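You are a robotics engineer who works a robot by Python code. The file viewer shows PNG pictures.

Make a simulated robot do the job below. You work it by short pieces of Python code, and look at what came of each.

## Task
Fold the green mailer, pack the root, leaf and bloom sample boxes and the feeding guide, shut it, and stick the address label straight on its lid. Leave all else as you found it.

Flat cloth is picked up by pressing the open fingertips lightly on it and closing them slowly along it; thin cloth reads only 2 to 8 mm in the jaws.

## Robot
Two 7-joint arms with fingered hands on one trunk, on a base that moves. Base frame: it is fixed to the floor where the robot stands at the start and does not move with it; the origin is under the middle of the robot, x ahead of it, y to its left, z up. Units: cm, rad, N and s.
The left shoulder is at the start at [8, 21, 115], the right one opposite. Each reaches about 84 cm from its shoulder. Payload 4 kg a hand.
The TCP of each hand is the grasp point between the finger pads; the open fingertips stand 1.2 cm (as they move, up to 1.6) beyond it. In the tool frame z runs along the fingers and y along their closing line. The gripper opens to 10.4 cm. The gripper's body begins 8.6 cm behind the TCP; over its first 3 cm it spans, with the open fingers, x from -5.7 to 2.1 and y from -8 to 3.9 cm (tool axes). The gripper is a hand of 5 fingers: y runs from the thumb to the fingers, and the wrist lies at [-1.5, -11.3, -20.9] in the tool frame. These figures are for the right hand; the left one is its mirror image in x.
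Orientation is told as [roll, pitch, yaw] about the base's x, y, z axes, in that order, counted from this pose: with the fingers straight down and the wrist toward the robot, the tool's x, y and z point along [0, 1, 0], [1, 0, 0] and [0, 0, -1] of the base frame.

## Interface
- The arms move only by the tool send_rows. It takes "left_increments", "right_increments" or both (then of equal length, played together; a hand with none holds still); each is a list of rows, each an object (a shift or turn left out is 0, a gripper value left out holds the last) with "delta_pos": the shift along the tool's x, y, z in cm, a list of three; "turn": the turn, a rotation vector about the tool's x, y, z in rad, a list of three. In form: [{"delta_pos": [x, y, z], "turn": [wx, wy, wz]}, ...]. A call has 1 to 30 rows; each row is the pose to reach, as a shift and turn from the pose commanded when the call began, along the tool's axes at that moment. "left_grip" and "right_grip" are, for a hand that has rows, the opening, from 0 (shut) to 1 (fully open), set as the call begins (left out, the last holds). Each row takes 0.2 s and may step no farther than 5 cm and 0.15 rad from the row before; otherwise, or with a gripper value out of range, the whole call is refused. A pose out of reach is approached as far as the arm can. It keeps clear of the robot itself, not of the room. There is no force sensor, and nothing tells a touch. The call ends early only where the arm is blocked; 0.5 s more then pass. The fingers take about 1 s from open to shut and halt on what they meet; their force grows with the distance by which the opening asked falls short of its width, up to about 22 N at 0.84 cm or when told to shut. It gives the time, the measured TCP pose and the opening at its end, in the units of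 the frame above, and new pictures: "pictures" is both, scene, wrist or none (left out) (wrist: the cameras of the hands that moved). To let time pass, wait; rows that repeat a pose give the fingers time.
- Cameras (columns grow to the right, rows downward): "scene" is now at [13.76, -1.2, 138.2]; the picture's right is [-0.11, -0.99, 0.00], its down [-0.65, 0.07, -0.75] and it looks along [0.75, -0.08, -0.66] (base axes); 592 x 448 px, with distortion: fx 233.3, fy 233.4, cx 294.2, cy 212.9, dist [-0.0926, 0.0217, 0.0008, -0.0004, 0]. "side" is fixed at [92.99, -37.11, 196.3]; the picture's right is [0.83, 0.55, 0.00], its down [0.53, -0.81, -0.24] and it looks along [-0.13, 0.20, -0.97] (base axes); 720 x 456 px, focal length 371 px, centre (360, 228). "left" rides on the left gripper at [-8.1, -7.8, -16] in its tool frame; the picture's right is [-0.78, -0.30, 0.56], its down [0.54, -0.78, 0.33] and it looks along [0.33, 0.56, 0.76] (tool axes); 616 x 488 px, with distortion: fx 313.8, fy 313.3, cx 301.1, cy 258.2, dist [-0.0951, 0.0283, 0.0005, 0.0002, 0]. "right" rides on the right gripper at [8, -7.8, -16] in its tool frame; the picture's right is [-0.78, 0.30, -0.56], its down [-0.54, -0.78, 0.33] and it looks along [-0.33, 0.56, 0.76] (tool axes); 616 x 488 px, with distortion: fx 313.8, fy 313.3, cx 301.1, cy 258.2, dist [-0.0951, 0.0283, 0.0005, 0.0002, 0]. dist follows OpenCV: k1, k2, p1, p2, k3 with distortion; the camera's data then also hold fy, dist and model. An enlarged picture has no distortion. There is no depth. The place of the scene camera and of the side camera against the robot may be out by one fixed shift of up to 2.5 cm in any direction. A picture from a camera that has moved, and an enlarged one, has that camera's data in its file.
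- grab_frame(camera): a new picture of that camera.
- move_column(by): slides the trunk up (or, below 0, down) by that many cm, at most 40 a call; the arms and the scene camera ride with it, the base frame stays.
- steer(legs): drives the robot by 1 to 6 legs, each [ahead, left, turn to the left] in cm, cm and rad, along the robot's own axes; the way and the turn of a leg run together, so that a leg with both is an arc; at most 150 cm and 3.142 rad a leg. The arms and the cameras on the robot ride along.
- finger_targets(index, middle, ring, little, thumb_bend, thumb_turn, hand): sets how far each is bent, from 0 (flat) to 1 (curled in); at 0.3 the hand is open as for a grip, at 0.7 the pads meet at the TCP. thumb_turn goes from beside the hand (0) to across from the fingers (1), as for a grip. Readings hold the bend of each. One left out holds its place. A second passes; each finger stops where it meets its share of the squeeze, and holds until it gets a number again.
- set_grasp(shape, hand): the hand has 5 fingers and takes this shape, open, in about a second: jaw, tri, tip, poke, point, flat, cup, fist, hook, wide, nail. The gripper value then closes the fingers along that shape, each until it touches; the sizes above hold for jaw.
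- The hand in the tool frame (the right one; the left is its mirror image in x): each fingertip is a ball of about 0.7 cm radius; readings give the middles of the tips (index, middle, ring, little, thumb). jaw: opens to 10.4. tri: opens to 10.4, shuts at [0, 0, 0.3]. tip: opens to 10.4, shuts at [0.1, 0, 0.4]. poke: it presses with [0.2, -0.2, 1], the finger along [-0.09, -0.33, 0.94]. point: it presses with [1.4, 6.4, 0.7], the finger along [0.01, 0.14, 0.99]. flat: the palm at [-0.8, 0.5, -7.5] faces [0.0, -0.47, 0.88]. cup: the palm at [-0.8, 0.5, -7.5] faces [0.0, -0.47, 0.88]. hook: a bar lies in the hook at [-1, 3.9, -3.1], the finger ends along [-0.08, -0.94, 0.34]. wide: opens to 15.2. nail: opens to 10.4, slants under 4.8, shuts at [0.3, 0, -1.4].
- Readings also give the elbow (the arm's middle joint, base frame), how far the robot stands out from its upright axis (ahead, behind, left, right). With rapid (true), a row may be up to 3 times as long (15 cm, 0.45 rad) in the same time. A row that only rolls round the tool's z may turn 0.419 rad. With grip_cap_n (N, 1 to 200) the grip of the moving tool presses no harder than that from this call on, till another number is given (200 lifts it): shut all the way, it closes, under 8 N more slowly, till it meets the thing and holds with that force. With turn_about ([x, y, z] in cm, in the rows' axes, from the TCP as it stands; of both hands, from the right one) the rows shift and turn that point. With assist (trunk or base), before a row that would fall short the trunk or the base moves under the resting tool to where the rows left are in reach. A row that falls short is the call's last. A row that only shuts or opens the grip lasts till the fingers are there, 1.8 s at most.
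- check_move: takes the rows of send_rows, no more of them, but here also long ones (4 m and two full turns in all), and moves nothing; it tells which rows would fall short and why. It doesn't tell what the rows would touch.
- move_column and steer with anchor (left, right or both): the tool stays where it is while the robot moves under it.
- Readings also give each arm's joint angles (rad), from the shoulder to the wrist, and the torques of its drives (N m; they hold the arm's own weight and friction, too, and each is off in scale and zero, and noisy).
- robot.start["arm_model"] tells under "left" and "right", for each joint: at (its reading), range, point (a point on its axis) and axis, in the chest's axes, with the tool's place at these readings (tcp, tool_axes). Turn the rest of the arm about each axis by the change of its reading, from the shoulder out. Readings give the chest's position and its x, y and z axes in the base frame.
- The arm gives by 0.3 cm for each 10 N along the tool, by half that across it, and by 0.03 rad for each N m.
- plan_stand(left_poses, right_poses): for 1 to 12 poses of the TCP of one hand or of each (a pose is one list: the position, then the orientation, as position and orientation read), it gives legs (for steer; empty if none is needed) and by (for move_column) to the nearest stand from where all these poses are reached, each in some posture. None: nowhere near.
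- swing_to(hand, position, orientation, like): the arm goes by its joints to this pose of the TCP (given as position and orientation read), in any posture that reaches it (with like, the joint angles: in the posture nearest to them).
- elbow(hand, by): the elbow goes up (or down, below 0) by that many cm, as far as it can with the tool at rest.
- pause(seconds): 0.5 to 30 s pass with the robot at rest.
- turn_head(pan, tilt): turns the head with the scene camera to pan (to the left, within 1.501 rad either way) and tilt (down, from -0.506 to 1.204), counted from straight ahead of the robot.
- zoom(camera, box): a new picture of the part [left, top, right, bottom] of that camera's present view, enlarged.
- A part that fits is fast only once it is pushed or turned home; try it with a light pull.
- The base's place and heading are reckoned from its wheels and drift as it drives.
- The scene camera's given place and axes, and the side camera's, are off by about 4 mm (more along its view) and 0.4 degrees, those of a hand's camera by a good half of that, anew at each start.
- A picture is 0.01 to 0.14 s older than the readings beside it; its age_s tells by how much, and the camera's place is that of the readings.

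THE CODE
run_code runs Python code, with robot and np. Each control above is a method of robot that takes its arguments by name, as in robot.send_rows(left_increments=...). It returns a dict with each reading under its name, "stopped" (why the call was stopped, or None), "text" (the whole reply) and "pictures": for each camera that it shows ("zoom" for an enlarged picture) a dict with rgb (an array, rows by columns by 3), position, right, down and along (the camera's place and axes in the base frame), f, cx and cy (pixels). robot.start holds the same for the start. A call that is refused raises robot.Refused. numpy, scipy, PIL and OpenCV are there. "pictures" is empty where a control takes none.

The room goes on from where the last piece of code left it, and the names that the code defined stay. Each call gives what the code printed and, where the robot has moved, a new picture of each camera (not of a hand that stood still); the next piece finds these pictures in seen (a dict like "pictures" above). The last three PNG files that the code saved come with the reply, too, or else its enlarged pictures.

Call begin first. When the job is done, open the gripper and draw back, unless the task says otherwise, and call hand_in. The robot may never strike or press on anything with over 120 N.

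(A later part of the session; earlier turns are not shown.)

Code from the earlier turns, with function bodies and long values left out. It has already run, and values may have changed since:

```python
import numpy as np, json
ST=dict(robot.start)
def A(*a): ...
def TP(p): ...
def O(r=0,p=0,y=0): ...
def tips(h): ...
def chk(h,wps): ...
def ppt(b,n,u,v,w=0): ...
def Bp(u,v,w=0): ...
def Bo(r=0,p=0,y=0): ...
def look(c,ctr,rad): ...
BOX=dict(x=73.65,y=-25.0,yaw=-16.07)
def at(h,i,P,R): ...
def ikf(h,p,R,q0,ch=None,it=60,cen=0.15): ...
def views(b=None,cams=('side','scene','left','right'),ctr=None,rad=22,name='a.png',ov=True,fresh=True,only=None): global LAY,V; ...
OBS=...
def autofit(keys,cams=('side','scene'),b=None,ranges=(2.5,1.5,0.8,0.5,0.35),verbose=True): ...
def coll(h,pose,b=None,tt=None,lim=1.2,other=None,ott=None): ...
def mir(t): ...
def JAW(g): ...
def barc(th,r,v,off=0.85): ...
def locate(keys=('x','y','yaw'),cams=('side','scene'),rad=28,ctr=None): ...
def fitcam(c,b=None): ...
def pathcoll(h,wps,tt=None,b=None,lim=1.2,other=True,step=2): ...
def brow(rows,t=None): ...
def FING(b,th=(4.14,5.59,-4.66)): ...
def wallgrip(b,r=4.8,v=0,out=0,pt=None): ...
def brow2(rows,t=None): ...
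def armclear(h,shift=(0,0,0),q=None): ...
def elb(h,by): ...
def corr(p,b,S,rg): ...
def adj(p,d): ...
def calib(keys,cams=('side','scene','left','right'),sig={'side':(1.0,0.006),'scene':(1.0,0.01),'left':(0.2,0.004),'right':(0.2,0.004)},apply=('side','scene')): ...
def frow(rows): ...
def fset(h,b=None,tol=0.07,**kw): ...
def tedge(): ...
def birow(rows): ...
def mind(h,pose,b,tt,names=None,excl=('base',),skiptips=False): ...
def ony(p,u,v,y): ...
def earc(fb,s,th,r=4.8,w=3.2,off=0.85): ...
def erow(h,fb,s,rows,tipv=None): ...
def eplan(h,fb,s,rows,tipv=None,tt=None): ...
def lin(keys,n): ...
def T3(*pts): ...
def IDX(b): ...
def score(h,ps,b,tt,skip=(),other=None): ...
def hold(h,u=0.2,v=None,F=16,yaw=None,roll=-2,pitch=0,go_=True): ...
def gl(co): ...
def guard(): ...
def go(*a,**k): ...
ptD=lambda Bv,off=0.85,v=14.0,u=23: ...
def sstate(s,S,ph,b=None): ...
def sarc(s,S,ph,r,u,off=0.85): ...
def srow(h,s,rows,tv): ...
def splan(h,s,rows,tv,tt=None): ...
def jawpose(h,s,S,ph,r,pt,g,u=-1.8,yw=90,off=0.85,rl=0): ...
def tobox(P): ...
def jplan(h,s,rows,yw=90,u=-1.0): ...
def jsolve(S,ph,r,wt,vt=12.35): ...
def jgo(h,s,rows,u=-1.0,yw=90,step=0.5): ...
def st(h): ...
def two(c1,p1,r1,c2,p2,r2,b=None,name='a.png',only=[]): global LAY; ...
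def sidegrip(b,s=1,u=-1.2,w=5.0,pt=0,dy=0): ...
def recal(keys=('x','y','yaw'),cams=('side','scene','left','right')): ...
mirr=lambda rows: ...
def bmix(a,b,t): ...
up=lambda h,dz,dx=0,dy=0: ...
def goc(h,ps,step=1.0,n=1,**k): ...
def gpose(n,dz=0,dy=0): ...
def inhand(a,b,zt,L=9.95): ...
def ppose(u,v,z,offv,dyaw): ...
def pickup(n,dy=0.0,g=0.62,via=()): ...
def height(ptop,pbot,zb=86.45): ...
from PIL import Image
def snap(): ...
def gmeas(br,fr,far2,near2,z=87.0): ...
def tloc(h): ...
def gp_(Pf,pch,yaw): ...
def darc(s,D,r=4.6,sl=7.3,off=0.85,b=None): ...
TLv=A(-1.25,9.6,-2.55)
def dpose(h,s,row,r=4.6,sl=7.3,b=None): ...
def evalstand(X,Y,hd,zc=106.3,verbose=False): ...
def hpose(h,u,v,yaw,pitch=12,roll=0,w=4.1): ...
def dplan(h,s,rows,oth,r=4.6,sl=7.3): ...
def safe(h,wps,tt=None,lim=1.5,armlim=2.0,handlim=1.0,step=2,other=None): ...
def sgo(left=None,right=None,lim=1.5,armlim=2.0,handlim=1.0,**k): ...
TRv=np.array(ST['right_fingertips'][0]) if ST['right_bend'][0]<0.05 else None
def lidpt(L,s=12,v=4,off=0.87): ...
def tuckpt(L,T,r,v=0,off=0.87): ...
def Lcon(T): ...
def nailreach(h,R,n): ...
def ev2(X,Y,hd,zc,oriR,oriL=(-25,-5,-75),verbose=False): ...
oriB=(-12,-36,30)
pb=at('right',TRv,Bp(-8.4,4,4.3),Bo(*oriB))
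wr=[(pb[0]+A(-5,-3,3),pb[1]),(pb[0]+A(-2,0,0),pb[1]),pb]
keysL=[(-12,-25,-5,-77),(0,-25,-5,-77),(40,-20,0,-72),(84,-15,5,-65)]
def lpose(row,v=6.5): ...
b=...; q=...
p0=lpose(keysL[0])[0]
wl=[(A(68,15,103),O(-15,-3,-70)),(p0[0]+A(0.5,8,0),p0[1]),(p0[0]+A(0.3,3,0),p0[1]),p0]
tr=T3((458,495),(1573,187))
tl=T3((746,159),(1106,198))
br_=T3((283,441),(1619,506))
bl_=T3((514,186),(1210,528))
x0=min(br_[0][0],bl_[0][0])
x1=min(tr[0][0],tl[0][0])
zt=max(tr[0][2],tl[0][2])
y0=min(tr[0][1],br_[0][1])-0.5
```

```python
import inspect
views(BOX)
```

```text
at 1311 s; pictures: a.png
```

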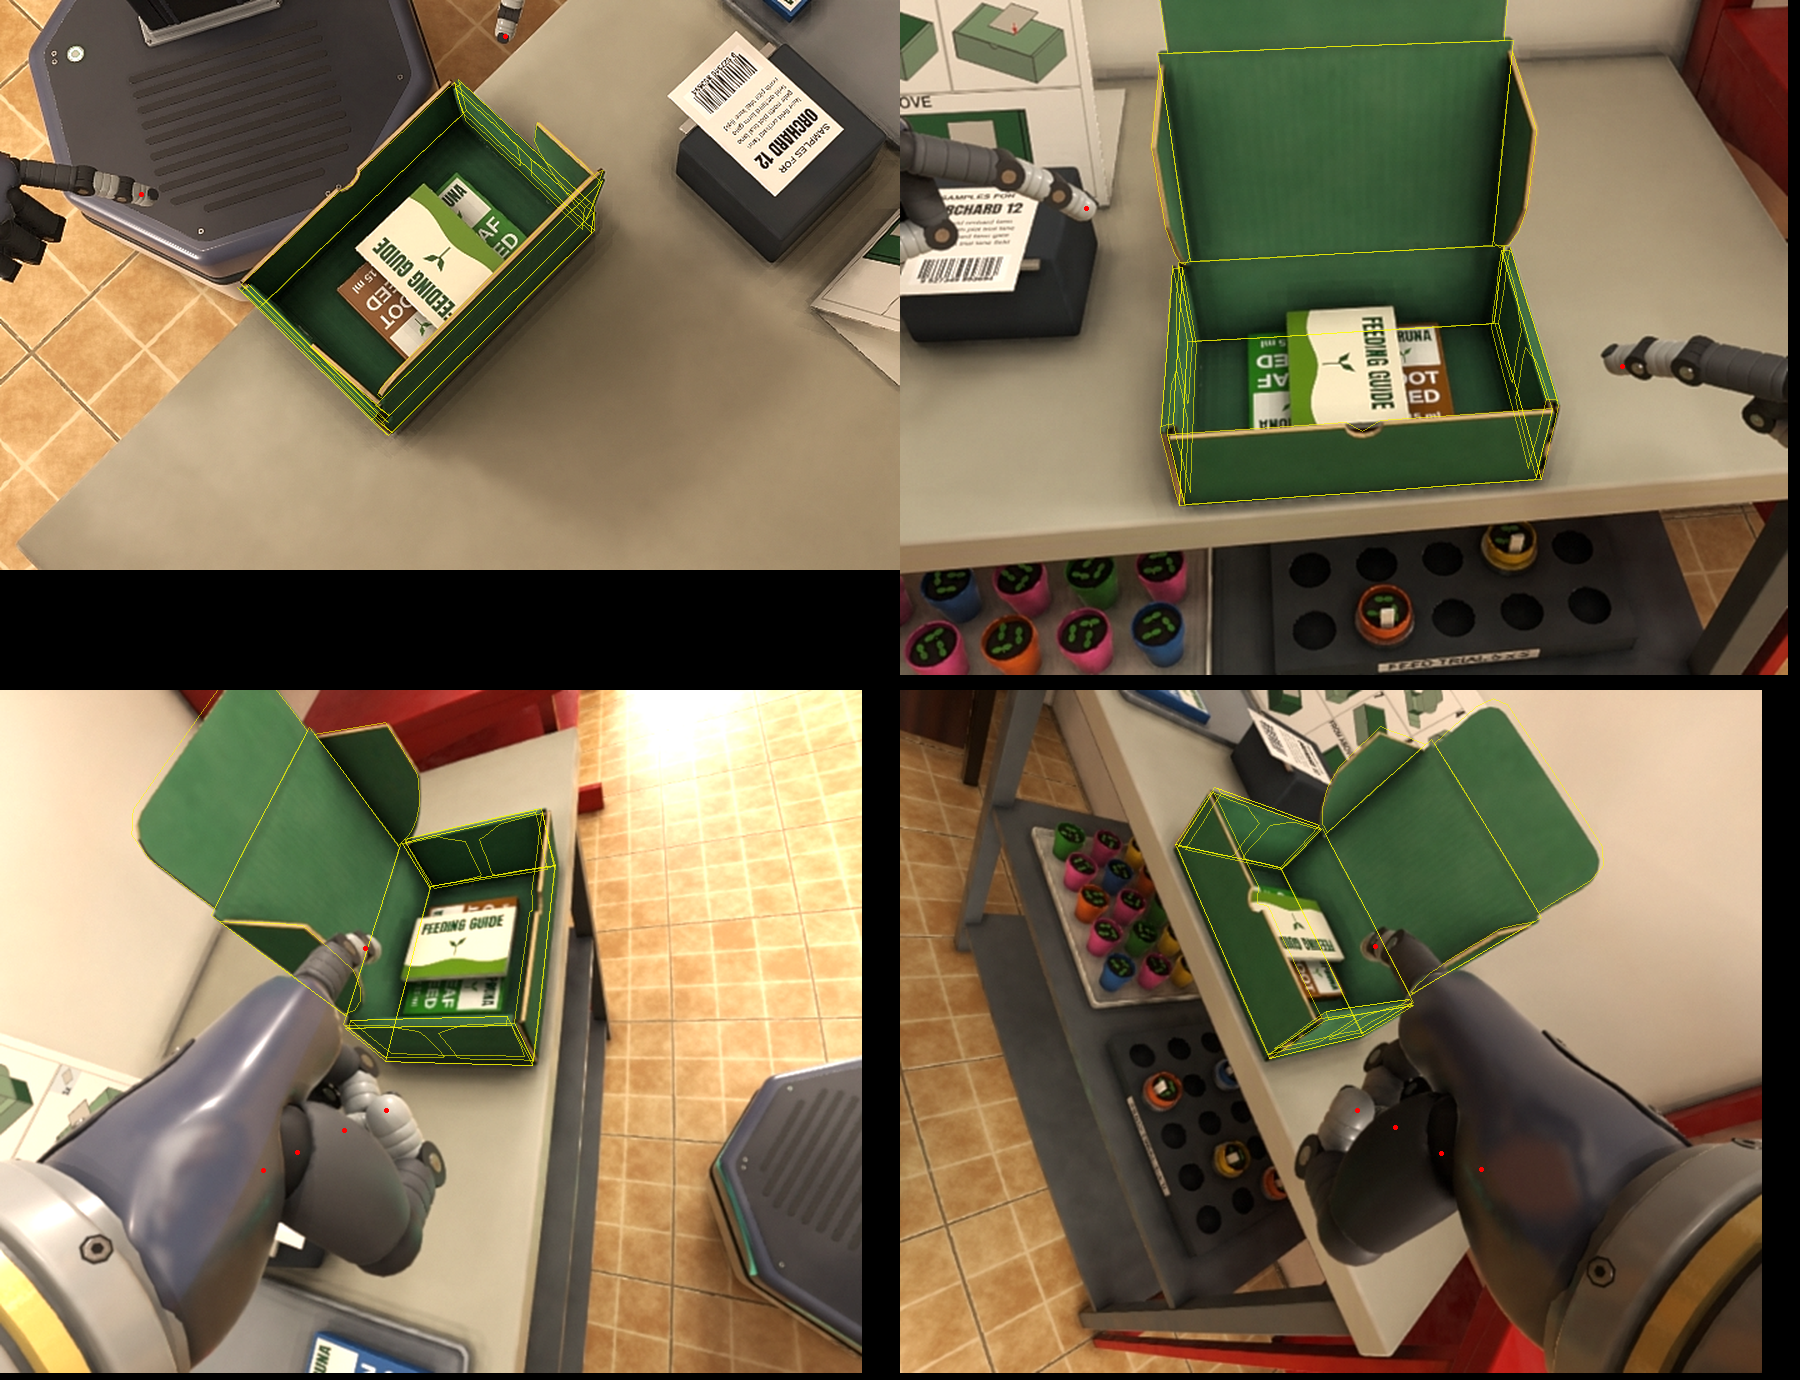

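```python
print('right'); pathcoll('right',wr); print(safe('right',wr)); print(chk('right',wr) if 0 else '')
print('left'); pathcoll('left',wl); print(safe('left',wl))
for r in lin(keysL,12):
    ps,b=lpose(r); print(r,ps[0],coll('left',ps,b,other=pb))
print(OBS)
```

```text
right
  13 [ 56.52 -12.28  83.16] F-indexT 0.4; F-index2 1.2
{}

left
{}
(-12.0, -25.0, -5.0, -77.0) [ 79.71   3.19 101.63] L-indexT 0.1; L-index2 0.2; T-indexT 1.0; T-index1 0.0; Dl-index1 1.1
(0.0, -25.0, -5.0, -77.0) [ 77.15   3.27 102.18] L-indexT 0.1; L-index2 0.3; T-indexT 1.0; T-index2 0.5
(12.0, -23.5, -3.5, -75.5) [ 74.37   3.4  102.29] L-indexT 0.1; L-index2 0.4; T-indexT 1.1; T-index2 0.7
(24.0, -22.0, -2.0, -74.0) [ 71.71   3.52 101.87] L-indexT 0.1; L-index2 0.5; T-index2 1.0
(36.0, -20.5, -0.5, -72.5) [ 69.26   3.63 100.97] L-indexT 0.0; L-index2 0.6; T-index2 1.2
(48.0, -19.09, 0.91, -70.73) [67.09  3.69 99.64] L-indexT 0.0; L-index2 0.7
(60.0, -17.73, 2.27, -68.82) [65.27  3.73 97.96] L-indexT -0.0; L-index2 0.8
(72.0, -16.36, 3.64, -66.91) [63.91  3.74 96.04] L-indexT -0.0; L-index2 0.8
(84.0, -15.0, 5.0, -65.0) [63.03  3.71 93.96] L-indexT -0.0; L-index2 0.8
{'holder': ((np.float64(77.71), np.float64(6.89), np.float64(86.0)), (np.float64(90.00999999999999), np.float64(19.189999999999998), np.float64(93.7))), 'label': ((np.float64(75.41), np.float64(9.389999999999999), np.float64(93.3)), (np.float64(87.21), np.float64(17.489999999999995), np.float64(93.8))), 'card': ((np.float64(94.1434015709678), np.float64(5.016143513495886), 86), (115, 51, 98)), 'shelf': ((np.float64(56.209999999999994), np.float64(-201.41), np.float64(78.0)), (np.float64(115.41), np.float64(-51.309999999999995), np.float64(93.3))), 'tray': ((np.float64(64.15), np.float64(21.39), np.float64(86.0)), (np.float64(93.15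), np.float64(49.38999999999999), np.float64(86.45))), 'table': ((np.float64(61.823211788022185), np.float64(-49.61000000000001), np.float64(82.5)), (np.float64(114.41), np.float64(48.589999999999996), np.float64(86.2))), 'upper': ((np.float64(55.91), np.float64(-201.41), np.float64(126.0)), (np.float64(115.41), np.float64(-50.910000000000004), np.float64(133.0))), 'cab': ((np.float64(-19.78), np.float64(89.57000000000001), np.float64(0.0)), (np.float64(85.22), np.float64(149.57), np.float64(200.0))), 'card0': ((np.float64(100.4767784351533), np.float64(5.016143513495886), 98), (115, 51, 108)), 'card1': ((np.float64(105.84404696412406), np.float64(5.016143513495886), 108), (115, 51, 116)), 'card2': ((np.float64(110.13786178730068), np.float64(5.016143513495886), 116), (115, 51, np.float64(113.54407463463689)))}
at 1311 s; pictures: none, as the robot has not moved
```

```python
r=sgo(right=wr); r=sgo(left=wl[:3])
print(tobox(tips('right')[0]),tobox(tips('left')[0]))
views(BOX)
```

```text
right pos [ 56.45 -12.05  83.15] rpy [-12.  -36.1  28.5] err [-0.07  0.23 -0.01] aerr 0.2 gap 8.53 elbow [ 10. -29.  82.] q [ 0.94  0.07 -1.76  1.9   0.07 -0.6  -0.17]
left pos [ 79.97   6.22 101.59] rpy [-24.9  -5.1 -78.8] err [-0.04  0.02 -0.04] aerr 0.2 gap 8.52 elbow [ 59.  24. 111.] q [ 0.95  1.55 -1.04  0.57  1.98 -1.9  -0.91]
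[-8.68  4.37  4.3 ] [11.71  9.54 18.86]
at 1317 s; pictures: scene, right, left, side, a.png
```

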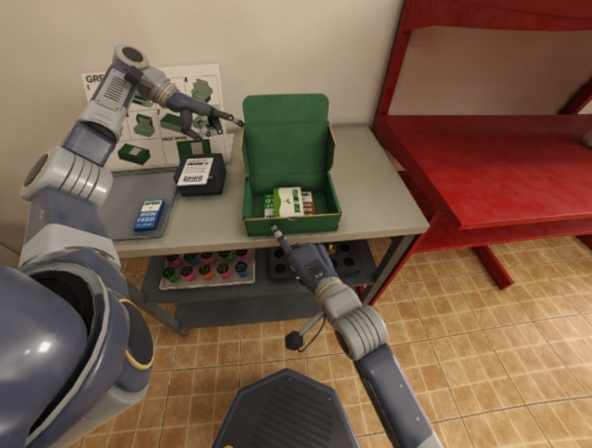

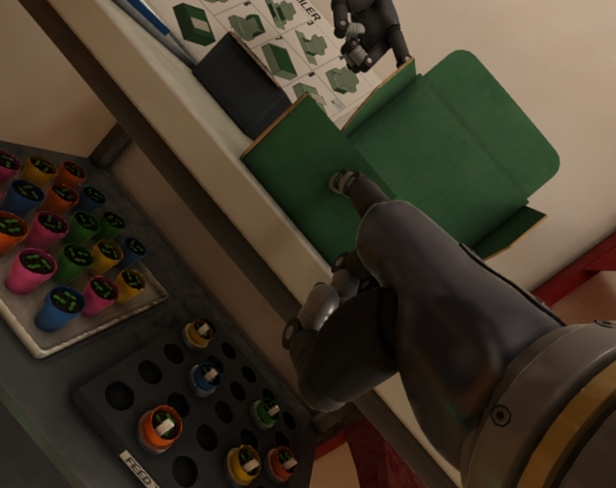

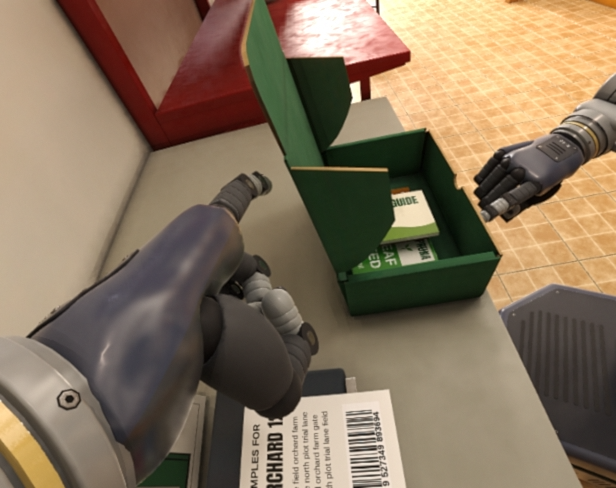

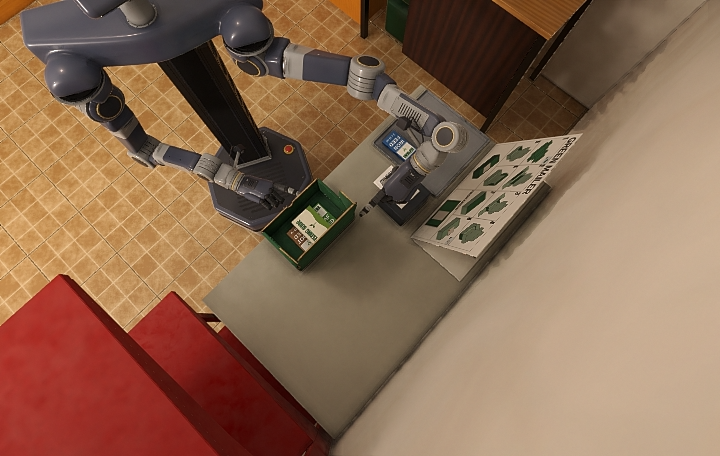

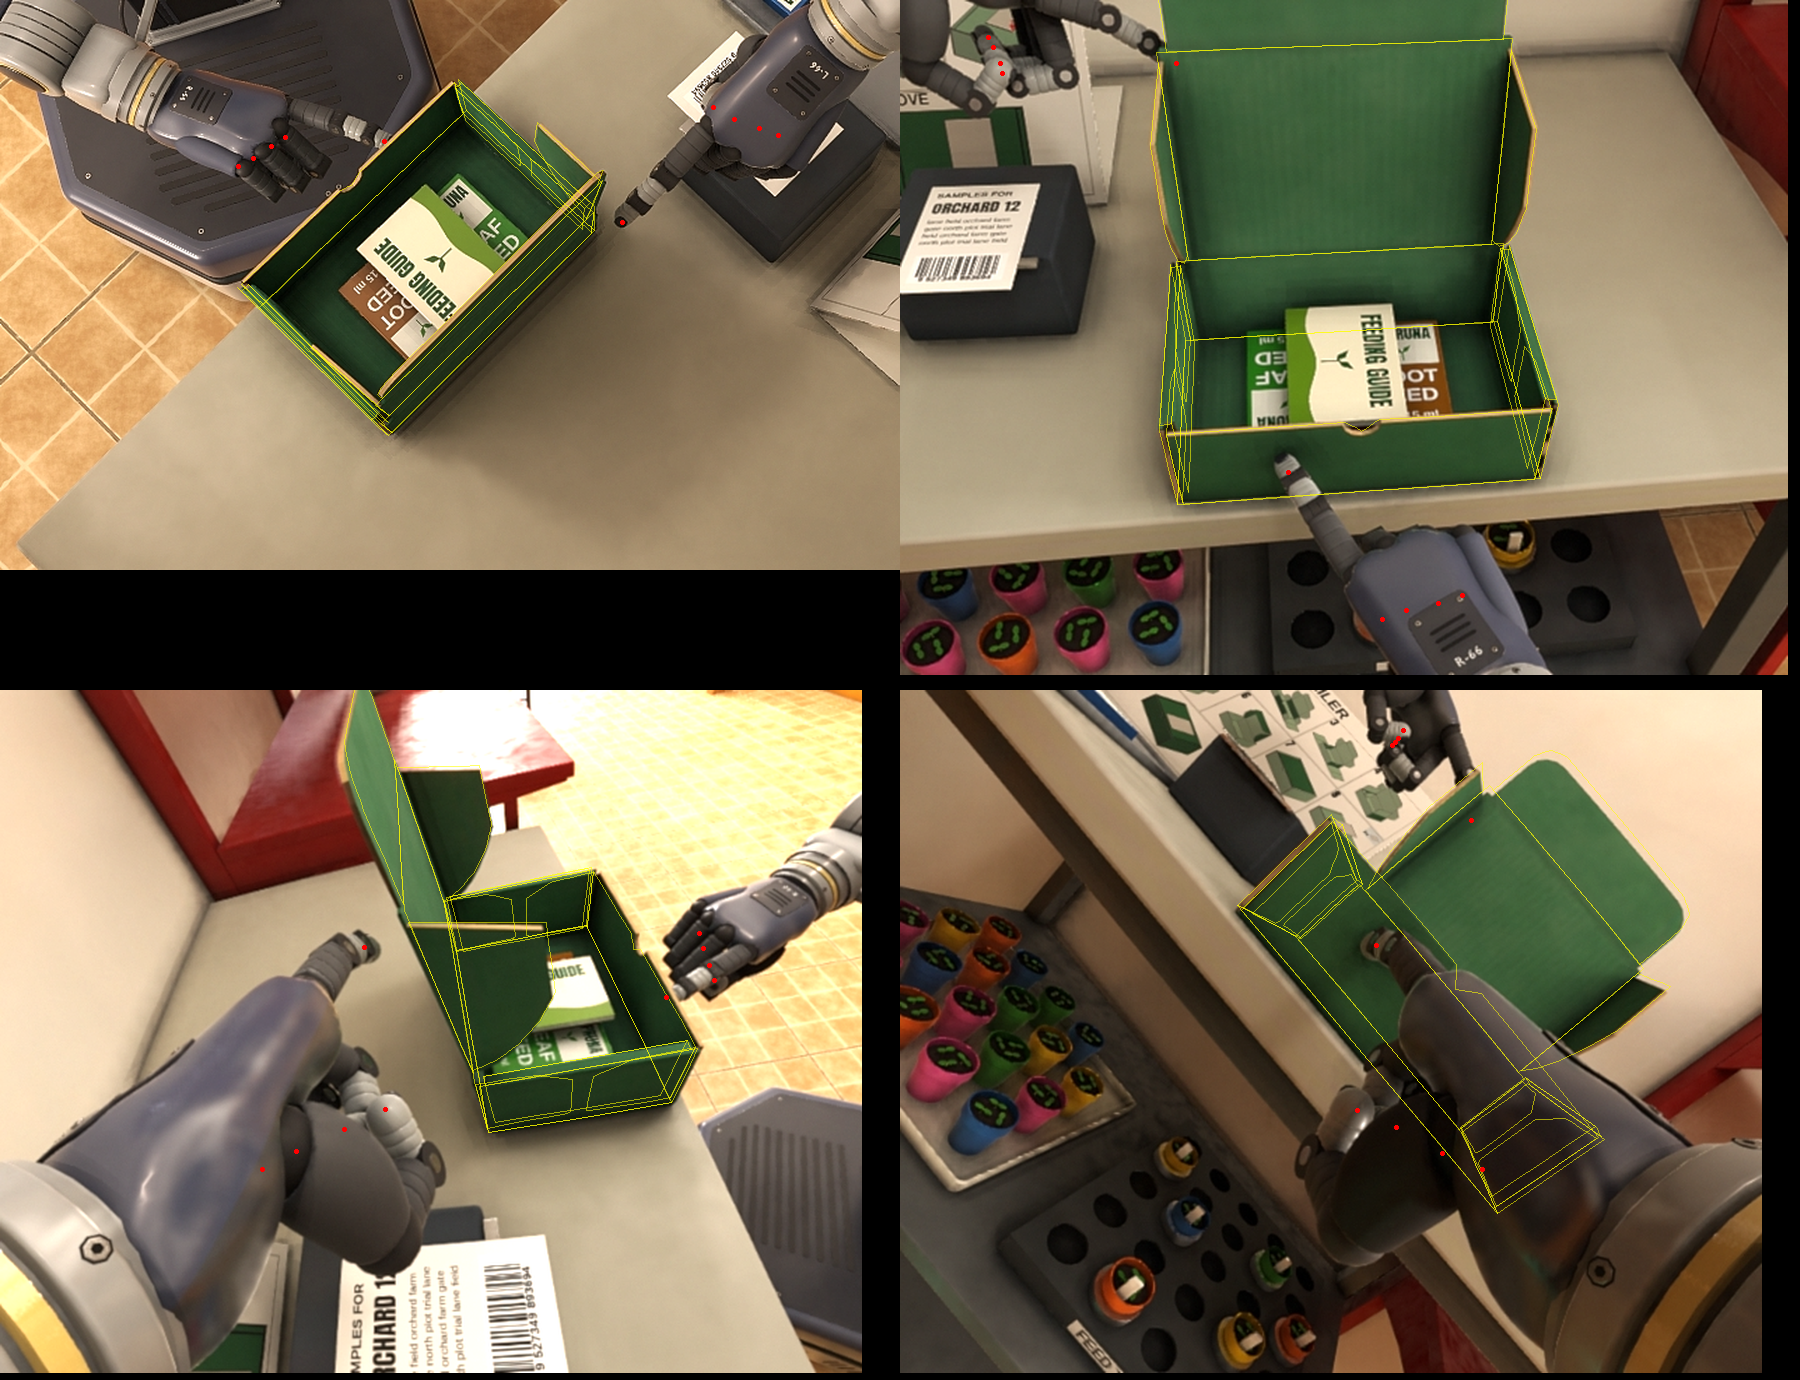

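```python
rowsL=lin(keysL,4)
def pushL(a,b_,**k):
    rr=[r for r in rowsL if a<=r[0]<=b_]; w=[lpose(r)[0] for r in rr]
    res=sgo(left=w,step=1.0,**k); BOX['L']=rr[-1][0]; return res
pushL(-12,28)
print(tobox(tips('left')[0]))
views(BOX,rad=18)
```

```text
left pos [ 70.75   3.46 101.76] rpy [-21.9  -1.7 -74.8] err [-0.12 -0.1   0.14] aerr 0.6 gap 8.41 elbow [ 54.  31. 106.] q [ 1.22  1.41 -1.02  1.29  1.97 -1.73 -0.48]
[ 3.13  6.51 18.28]
at 1320 s; pictures: scene, right, left, side, a.png
```

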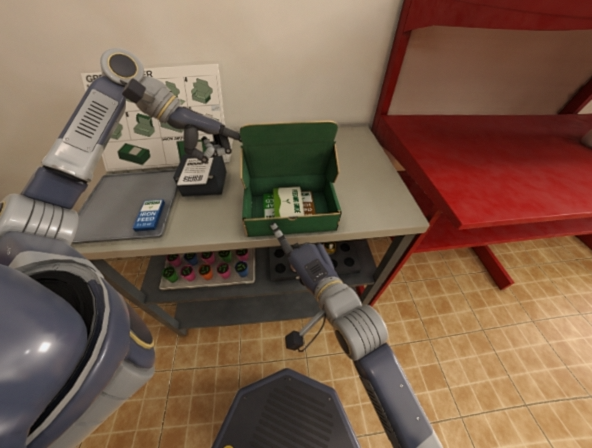

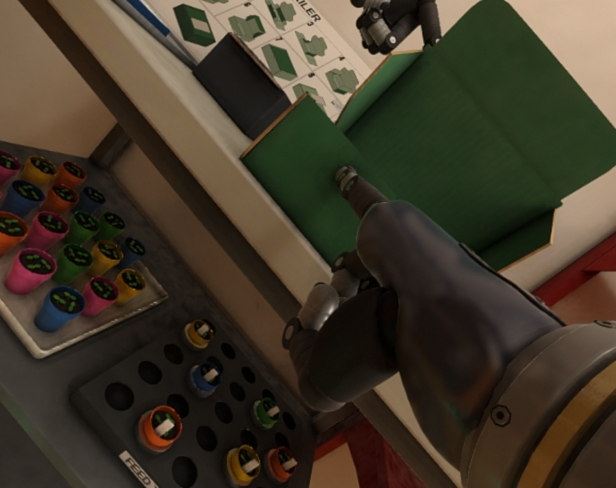

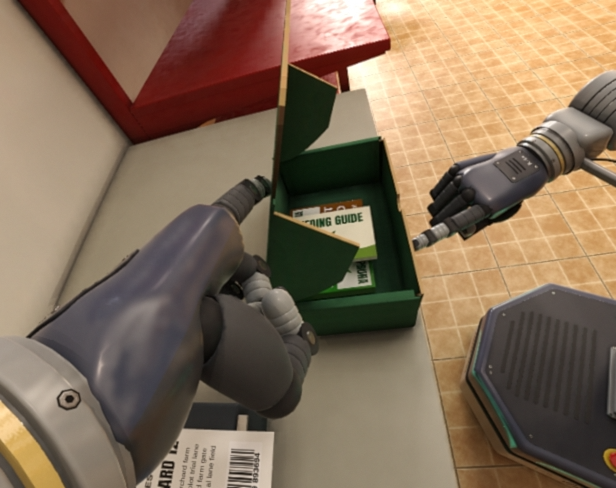

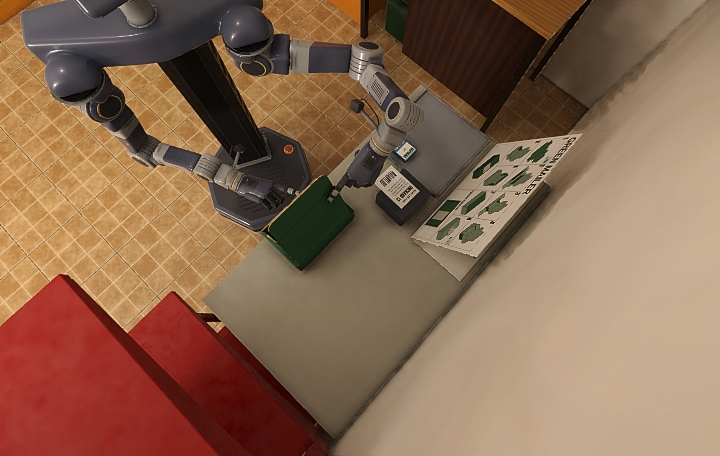

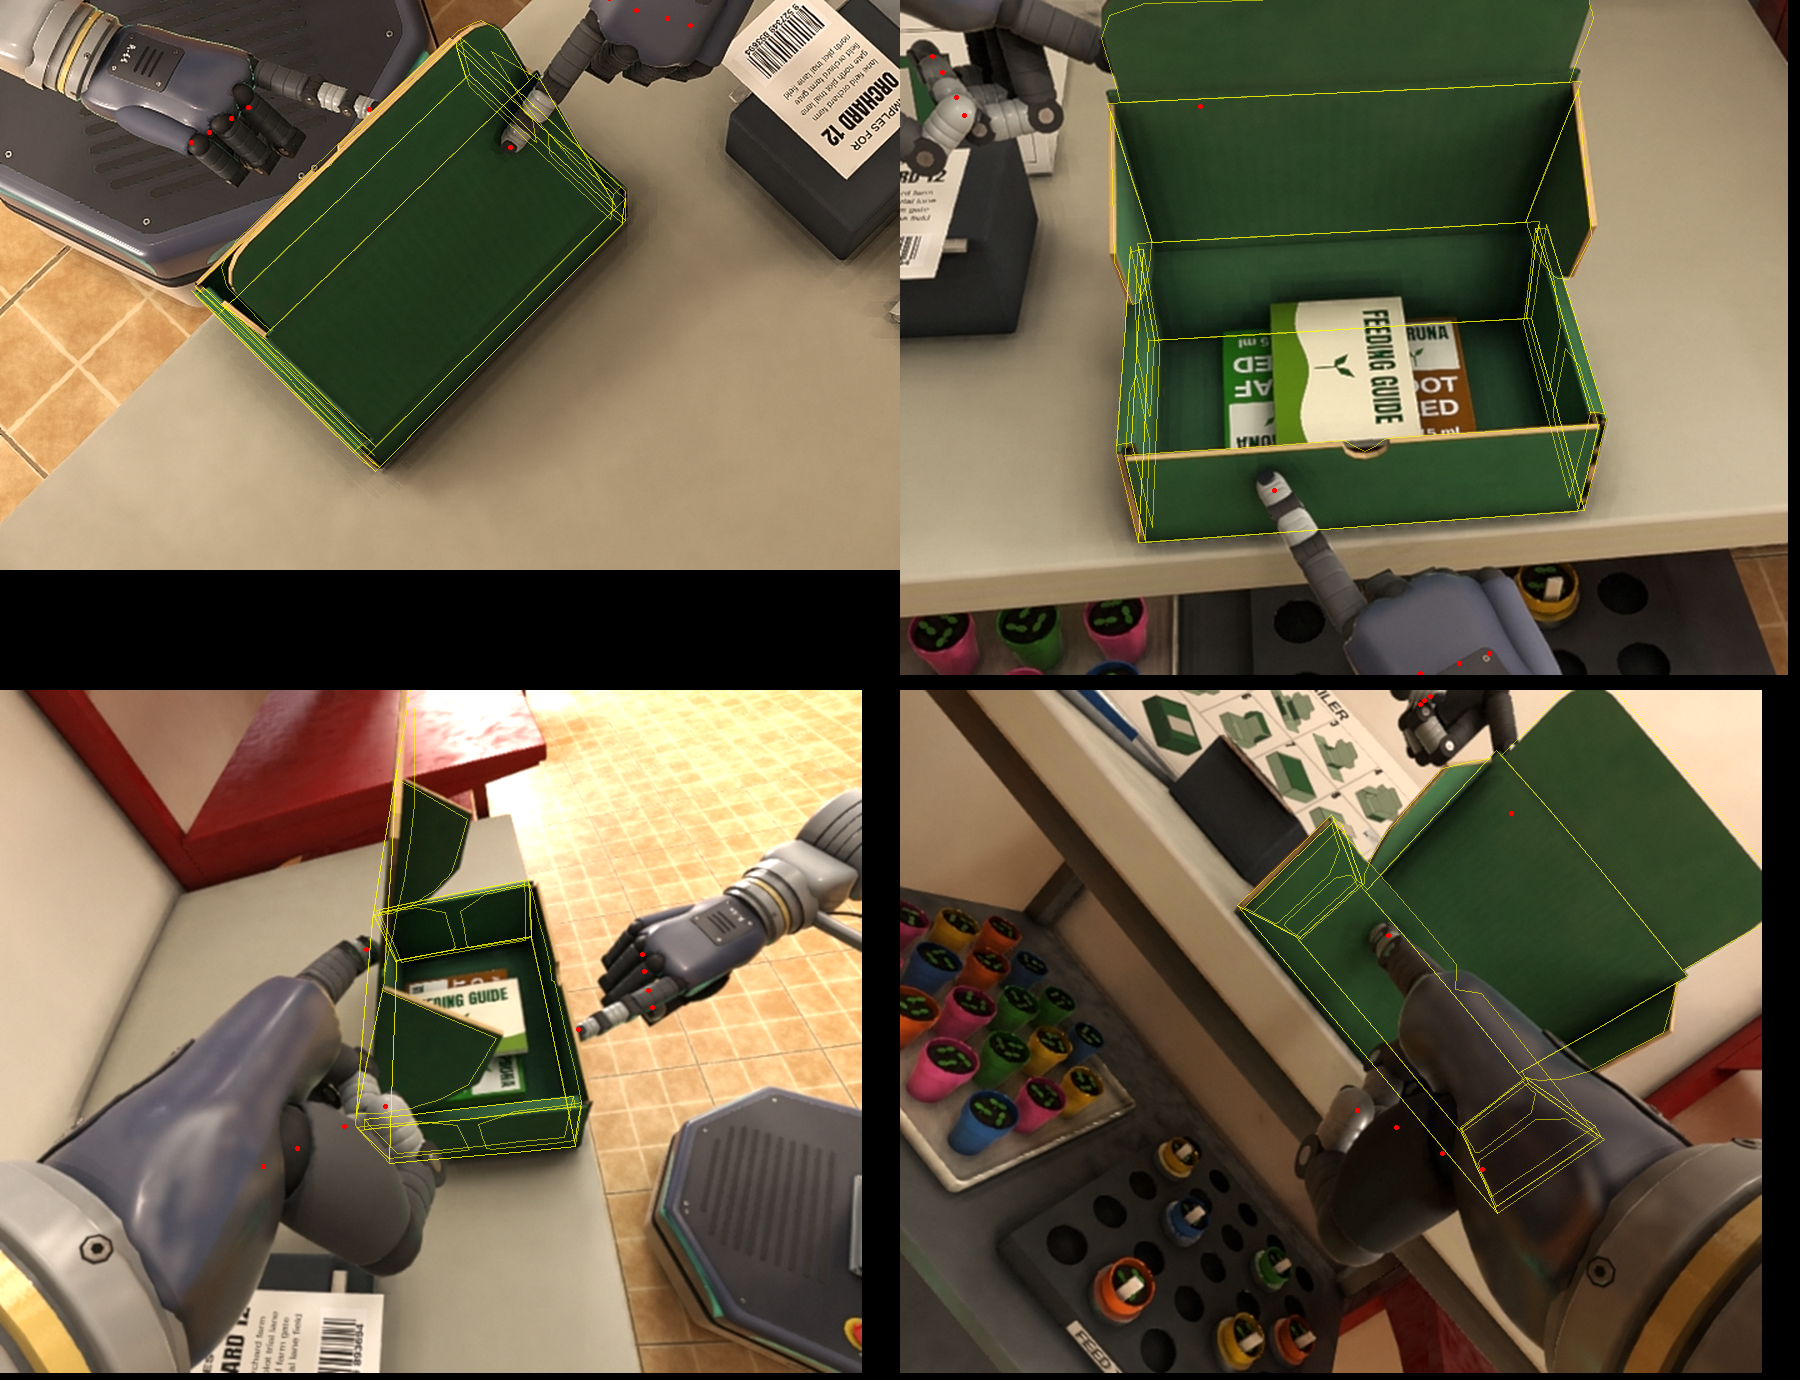

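```python
autofit(['x','y','yaw','L','Dl','Dr','T'],cams=('side','scene','left','right'),b=(bb:=dict(BOX,T=0)))
def corners(name='b.png',u=4,w=8,rad=7):
    ims=[]
    for v in (10.6,-10.6):
        p=look('scene',Bp(u,v,w),rad); ims.append(Image.fromarray(np.asarray(p['rgb'])).resize((888,672)))
    M=Image.new('RGB',(1776,672)); M.paste(ims[0],(0,0)); M.paste(ims[1],(888,0)); M.save(name)
corners()
print(tobox(tips('right')[0]))
```

```text
{'x': 69.78, 'y': -12.05, 'yaw': -1.28, 'L': 28.45, 'Dl': 89.94, 'Dr': 88.57, 'T': -10.98} n [208, 161, 114, 103] med 0.06
[-8.61  4.39  5.07]
at 1320 s; pictures: b.png
```

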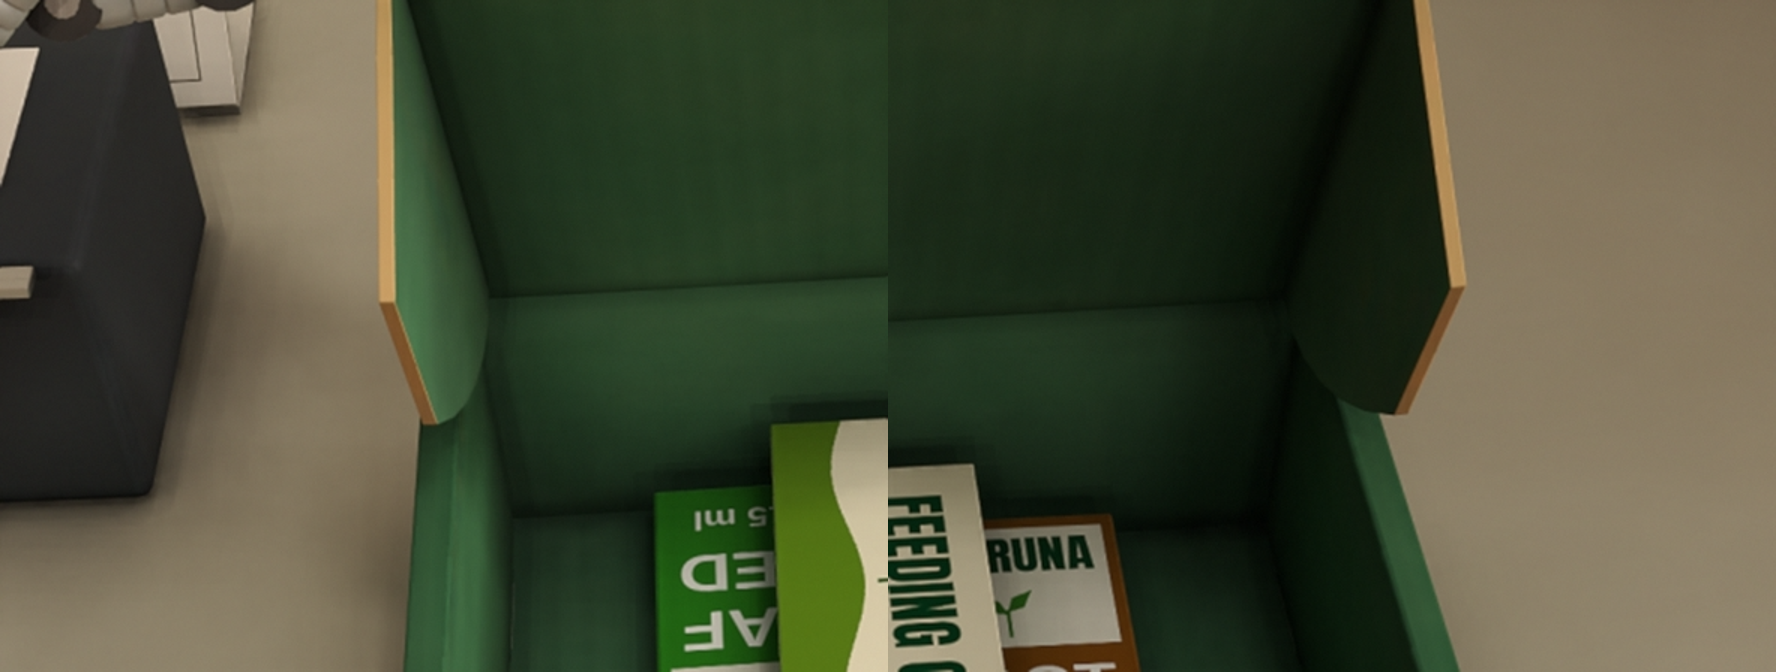

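```python
pushL(32,44)
print(tobox(tips('left')[0]),tobox(tips('right')[0]))
views(BOX,rad=18); corners(u=2,w=7)
```

```text
left pos [ 67.8    3.74 100.3 ] rpy [-19.8   0.3 -73.1] err [0.02 0.07 0.17] aerr 0.2 gap 8.35 elbow [ 51.  33. 105.] q [ 1.32  1.37 -1.05  1.49  1.94 -1.68 -0.4 ]
[ 0.43  6.82 16.3 ] [-8.6   3.92  4.28]
at 1322 s; pictures: scene, left, side, a.png, b.png
```

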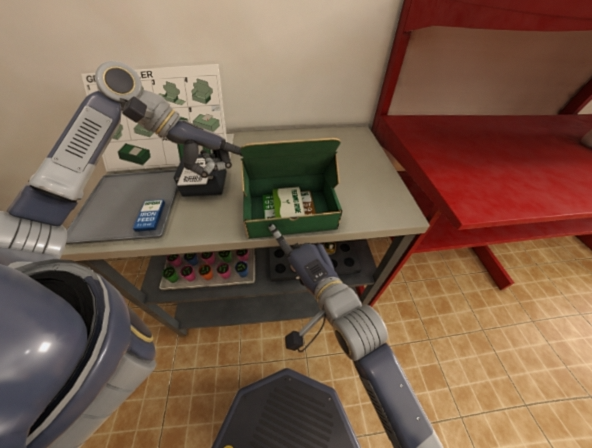

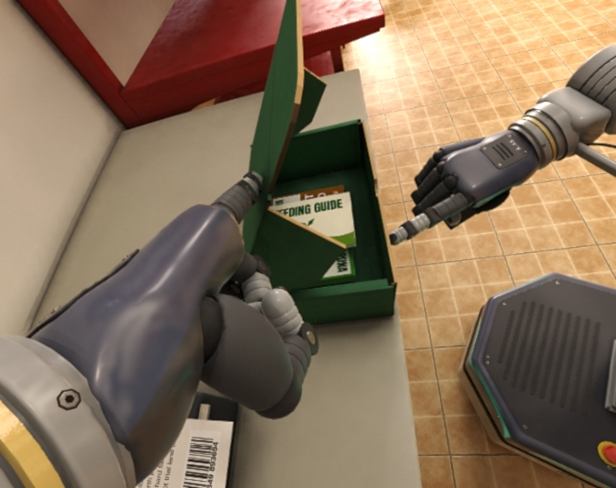

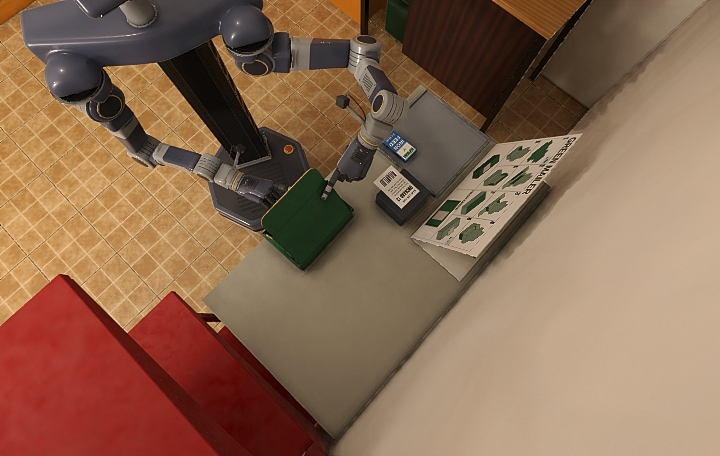

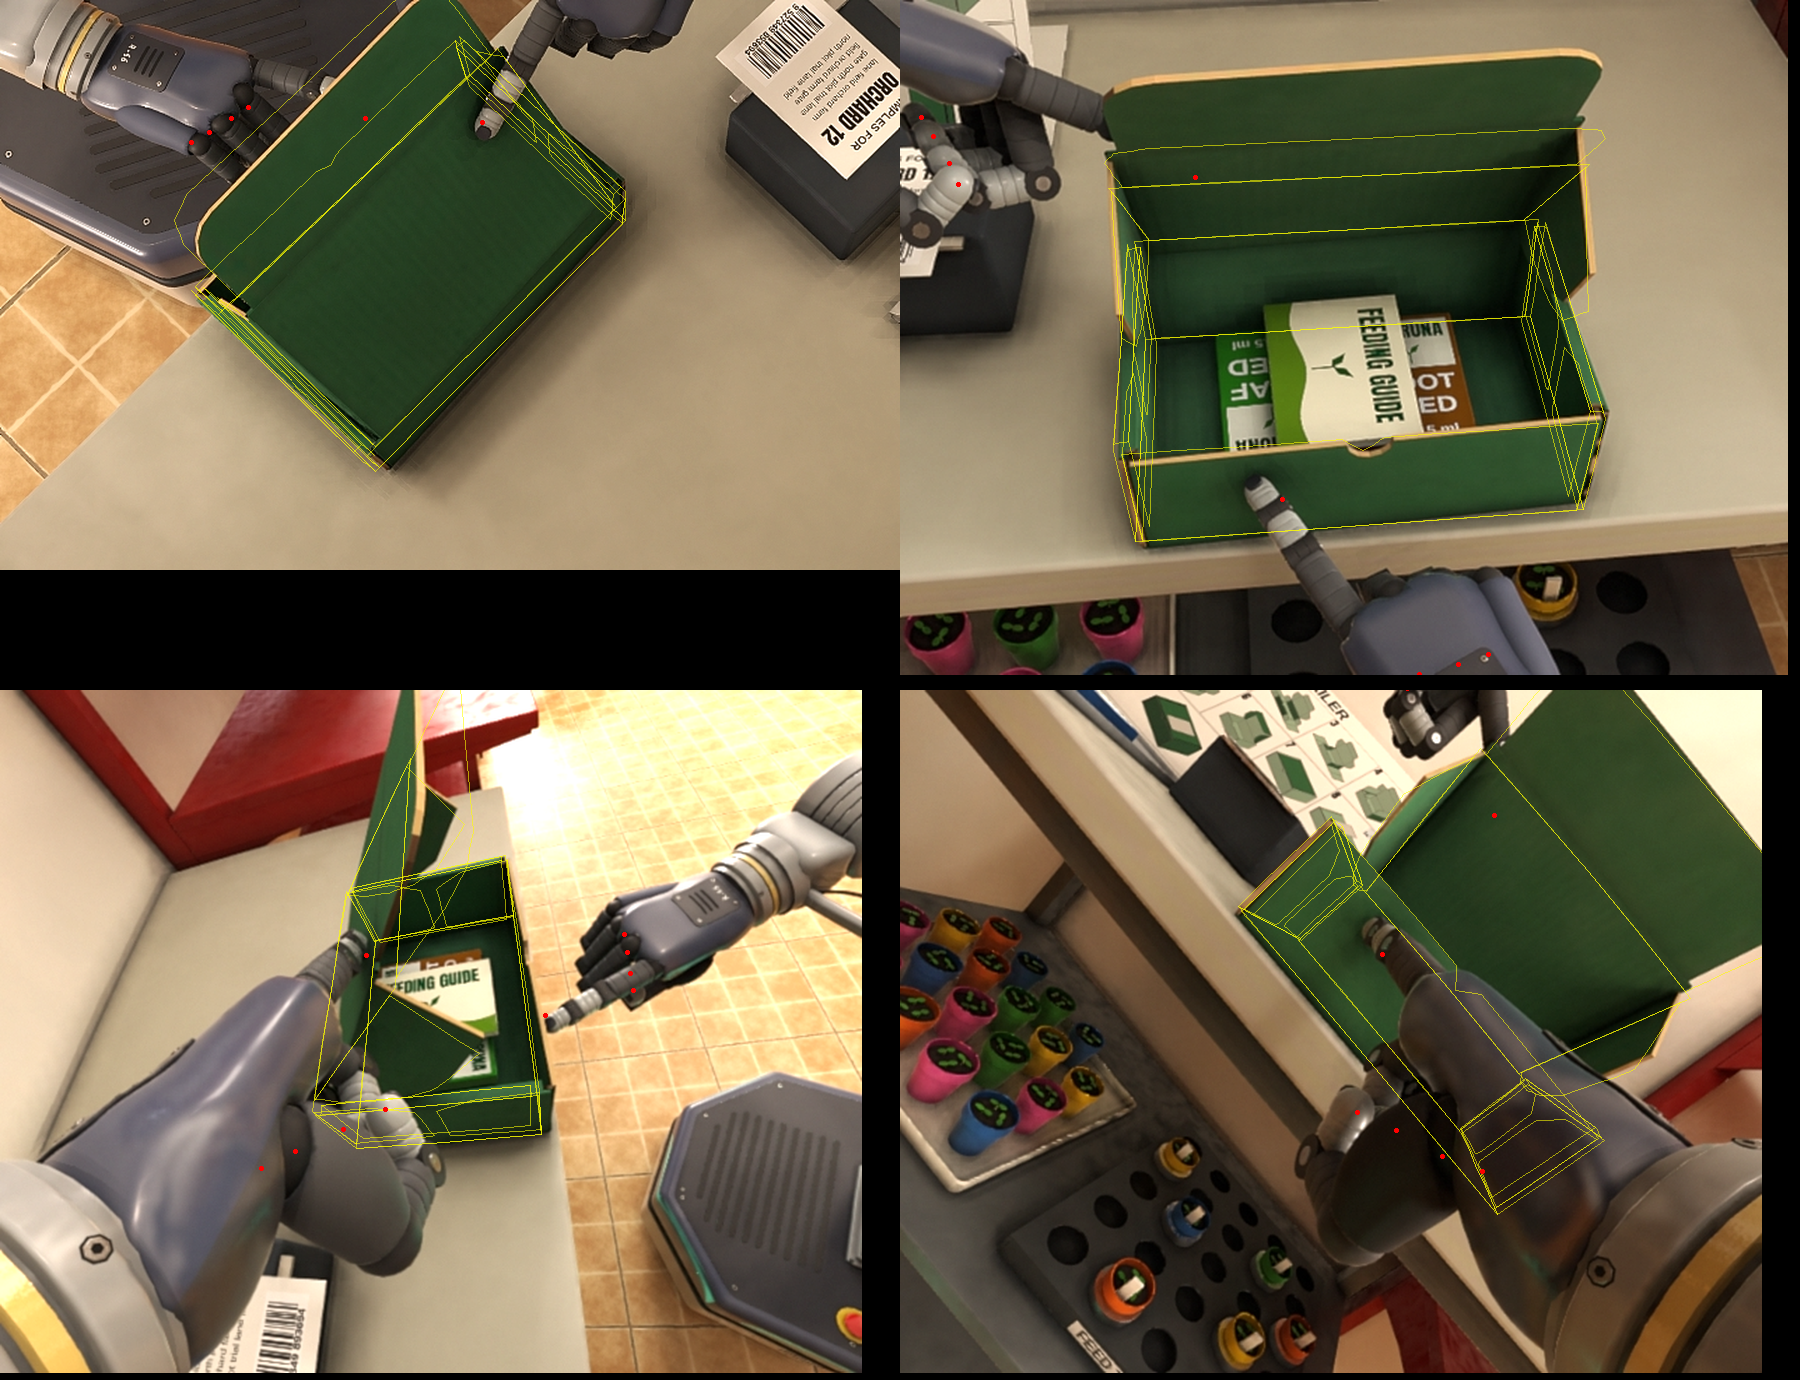

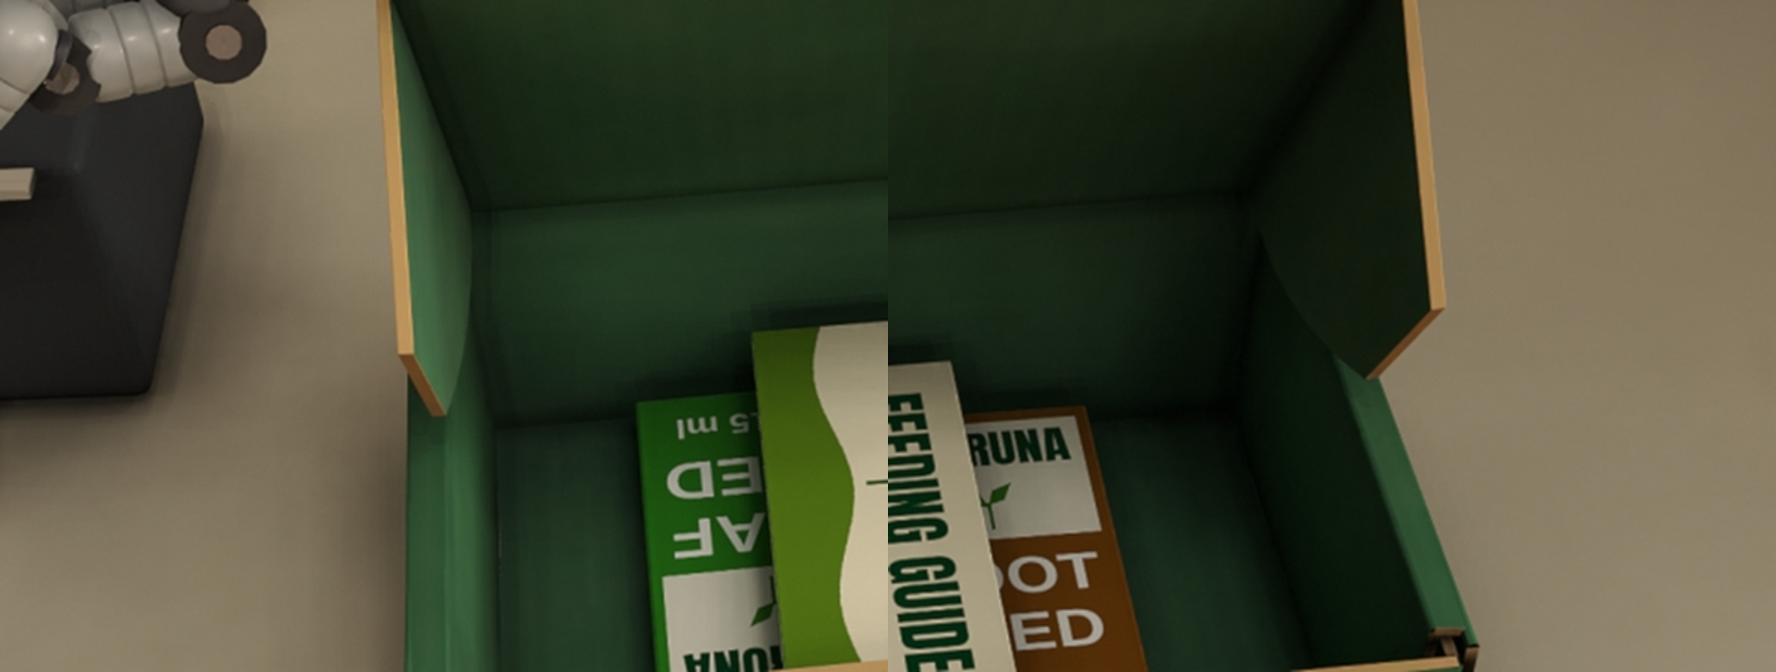

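```python
BOX['L']=39; BOX['T']=-10
autofit(['x','y','yaw','L','Dl','Dr','T'],cams=('side','scene','left','right'))
views(BOX,fresh=False)
for n,s in (('Dl',1),('Dr',-1)):
    print(n,[tobox(ppt(BOX,n,u,s*v)).round(2).tolist() for u,v in [(15.3,12),(16.6,13.8),(18.5,15.4),(20.65,16.45),(25.6,16.45)]])
p=look('side',Bp(3,-10.6,8),6); Image.fromarray(np.asarray(p['rgb'])).resize((1080,684)).save('b.png')
```

```text
{'x': 69.75, 'y': -12.01, 'yaw': 1.03, 'L': 39.0, 'Dl': 89.85, 'Dr': 88.98, 'T': -6.6} n [208, 166, 143, 90] med 0.06
Dl [[5.68, 10.3, 6.8], [3.46, 10.31, 6.77], [1.05, 10.31, 7.33], [-1.08, 10.32, 8.43], [-4.04, 10.32, 12.4]]
Dr [[5.68, -10.33, 6.8], [3.46, -10.36, 6.77], [1.05, -10.39, 7.33], [-1.08, -10.41, 8.43], [-4.04, -10.41, 12.4]]
at 1322 s; pictures: a.png, b.png
```

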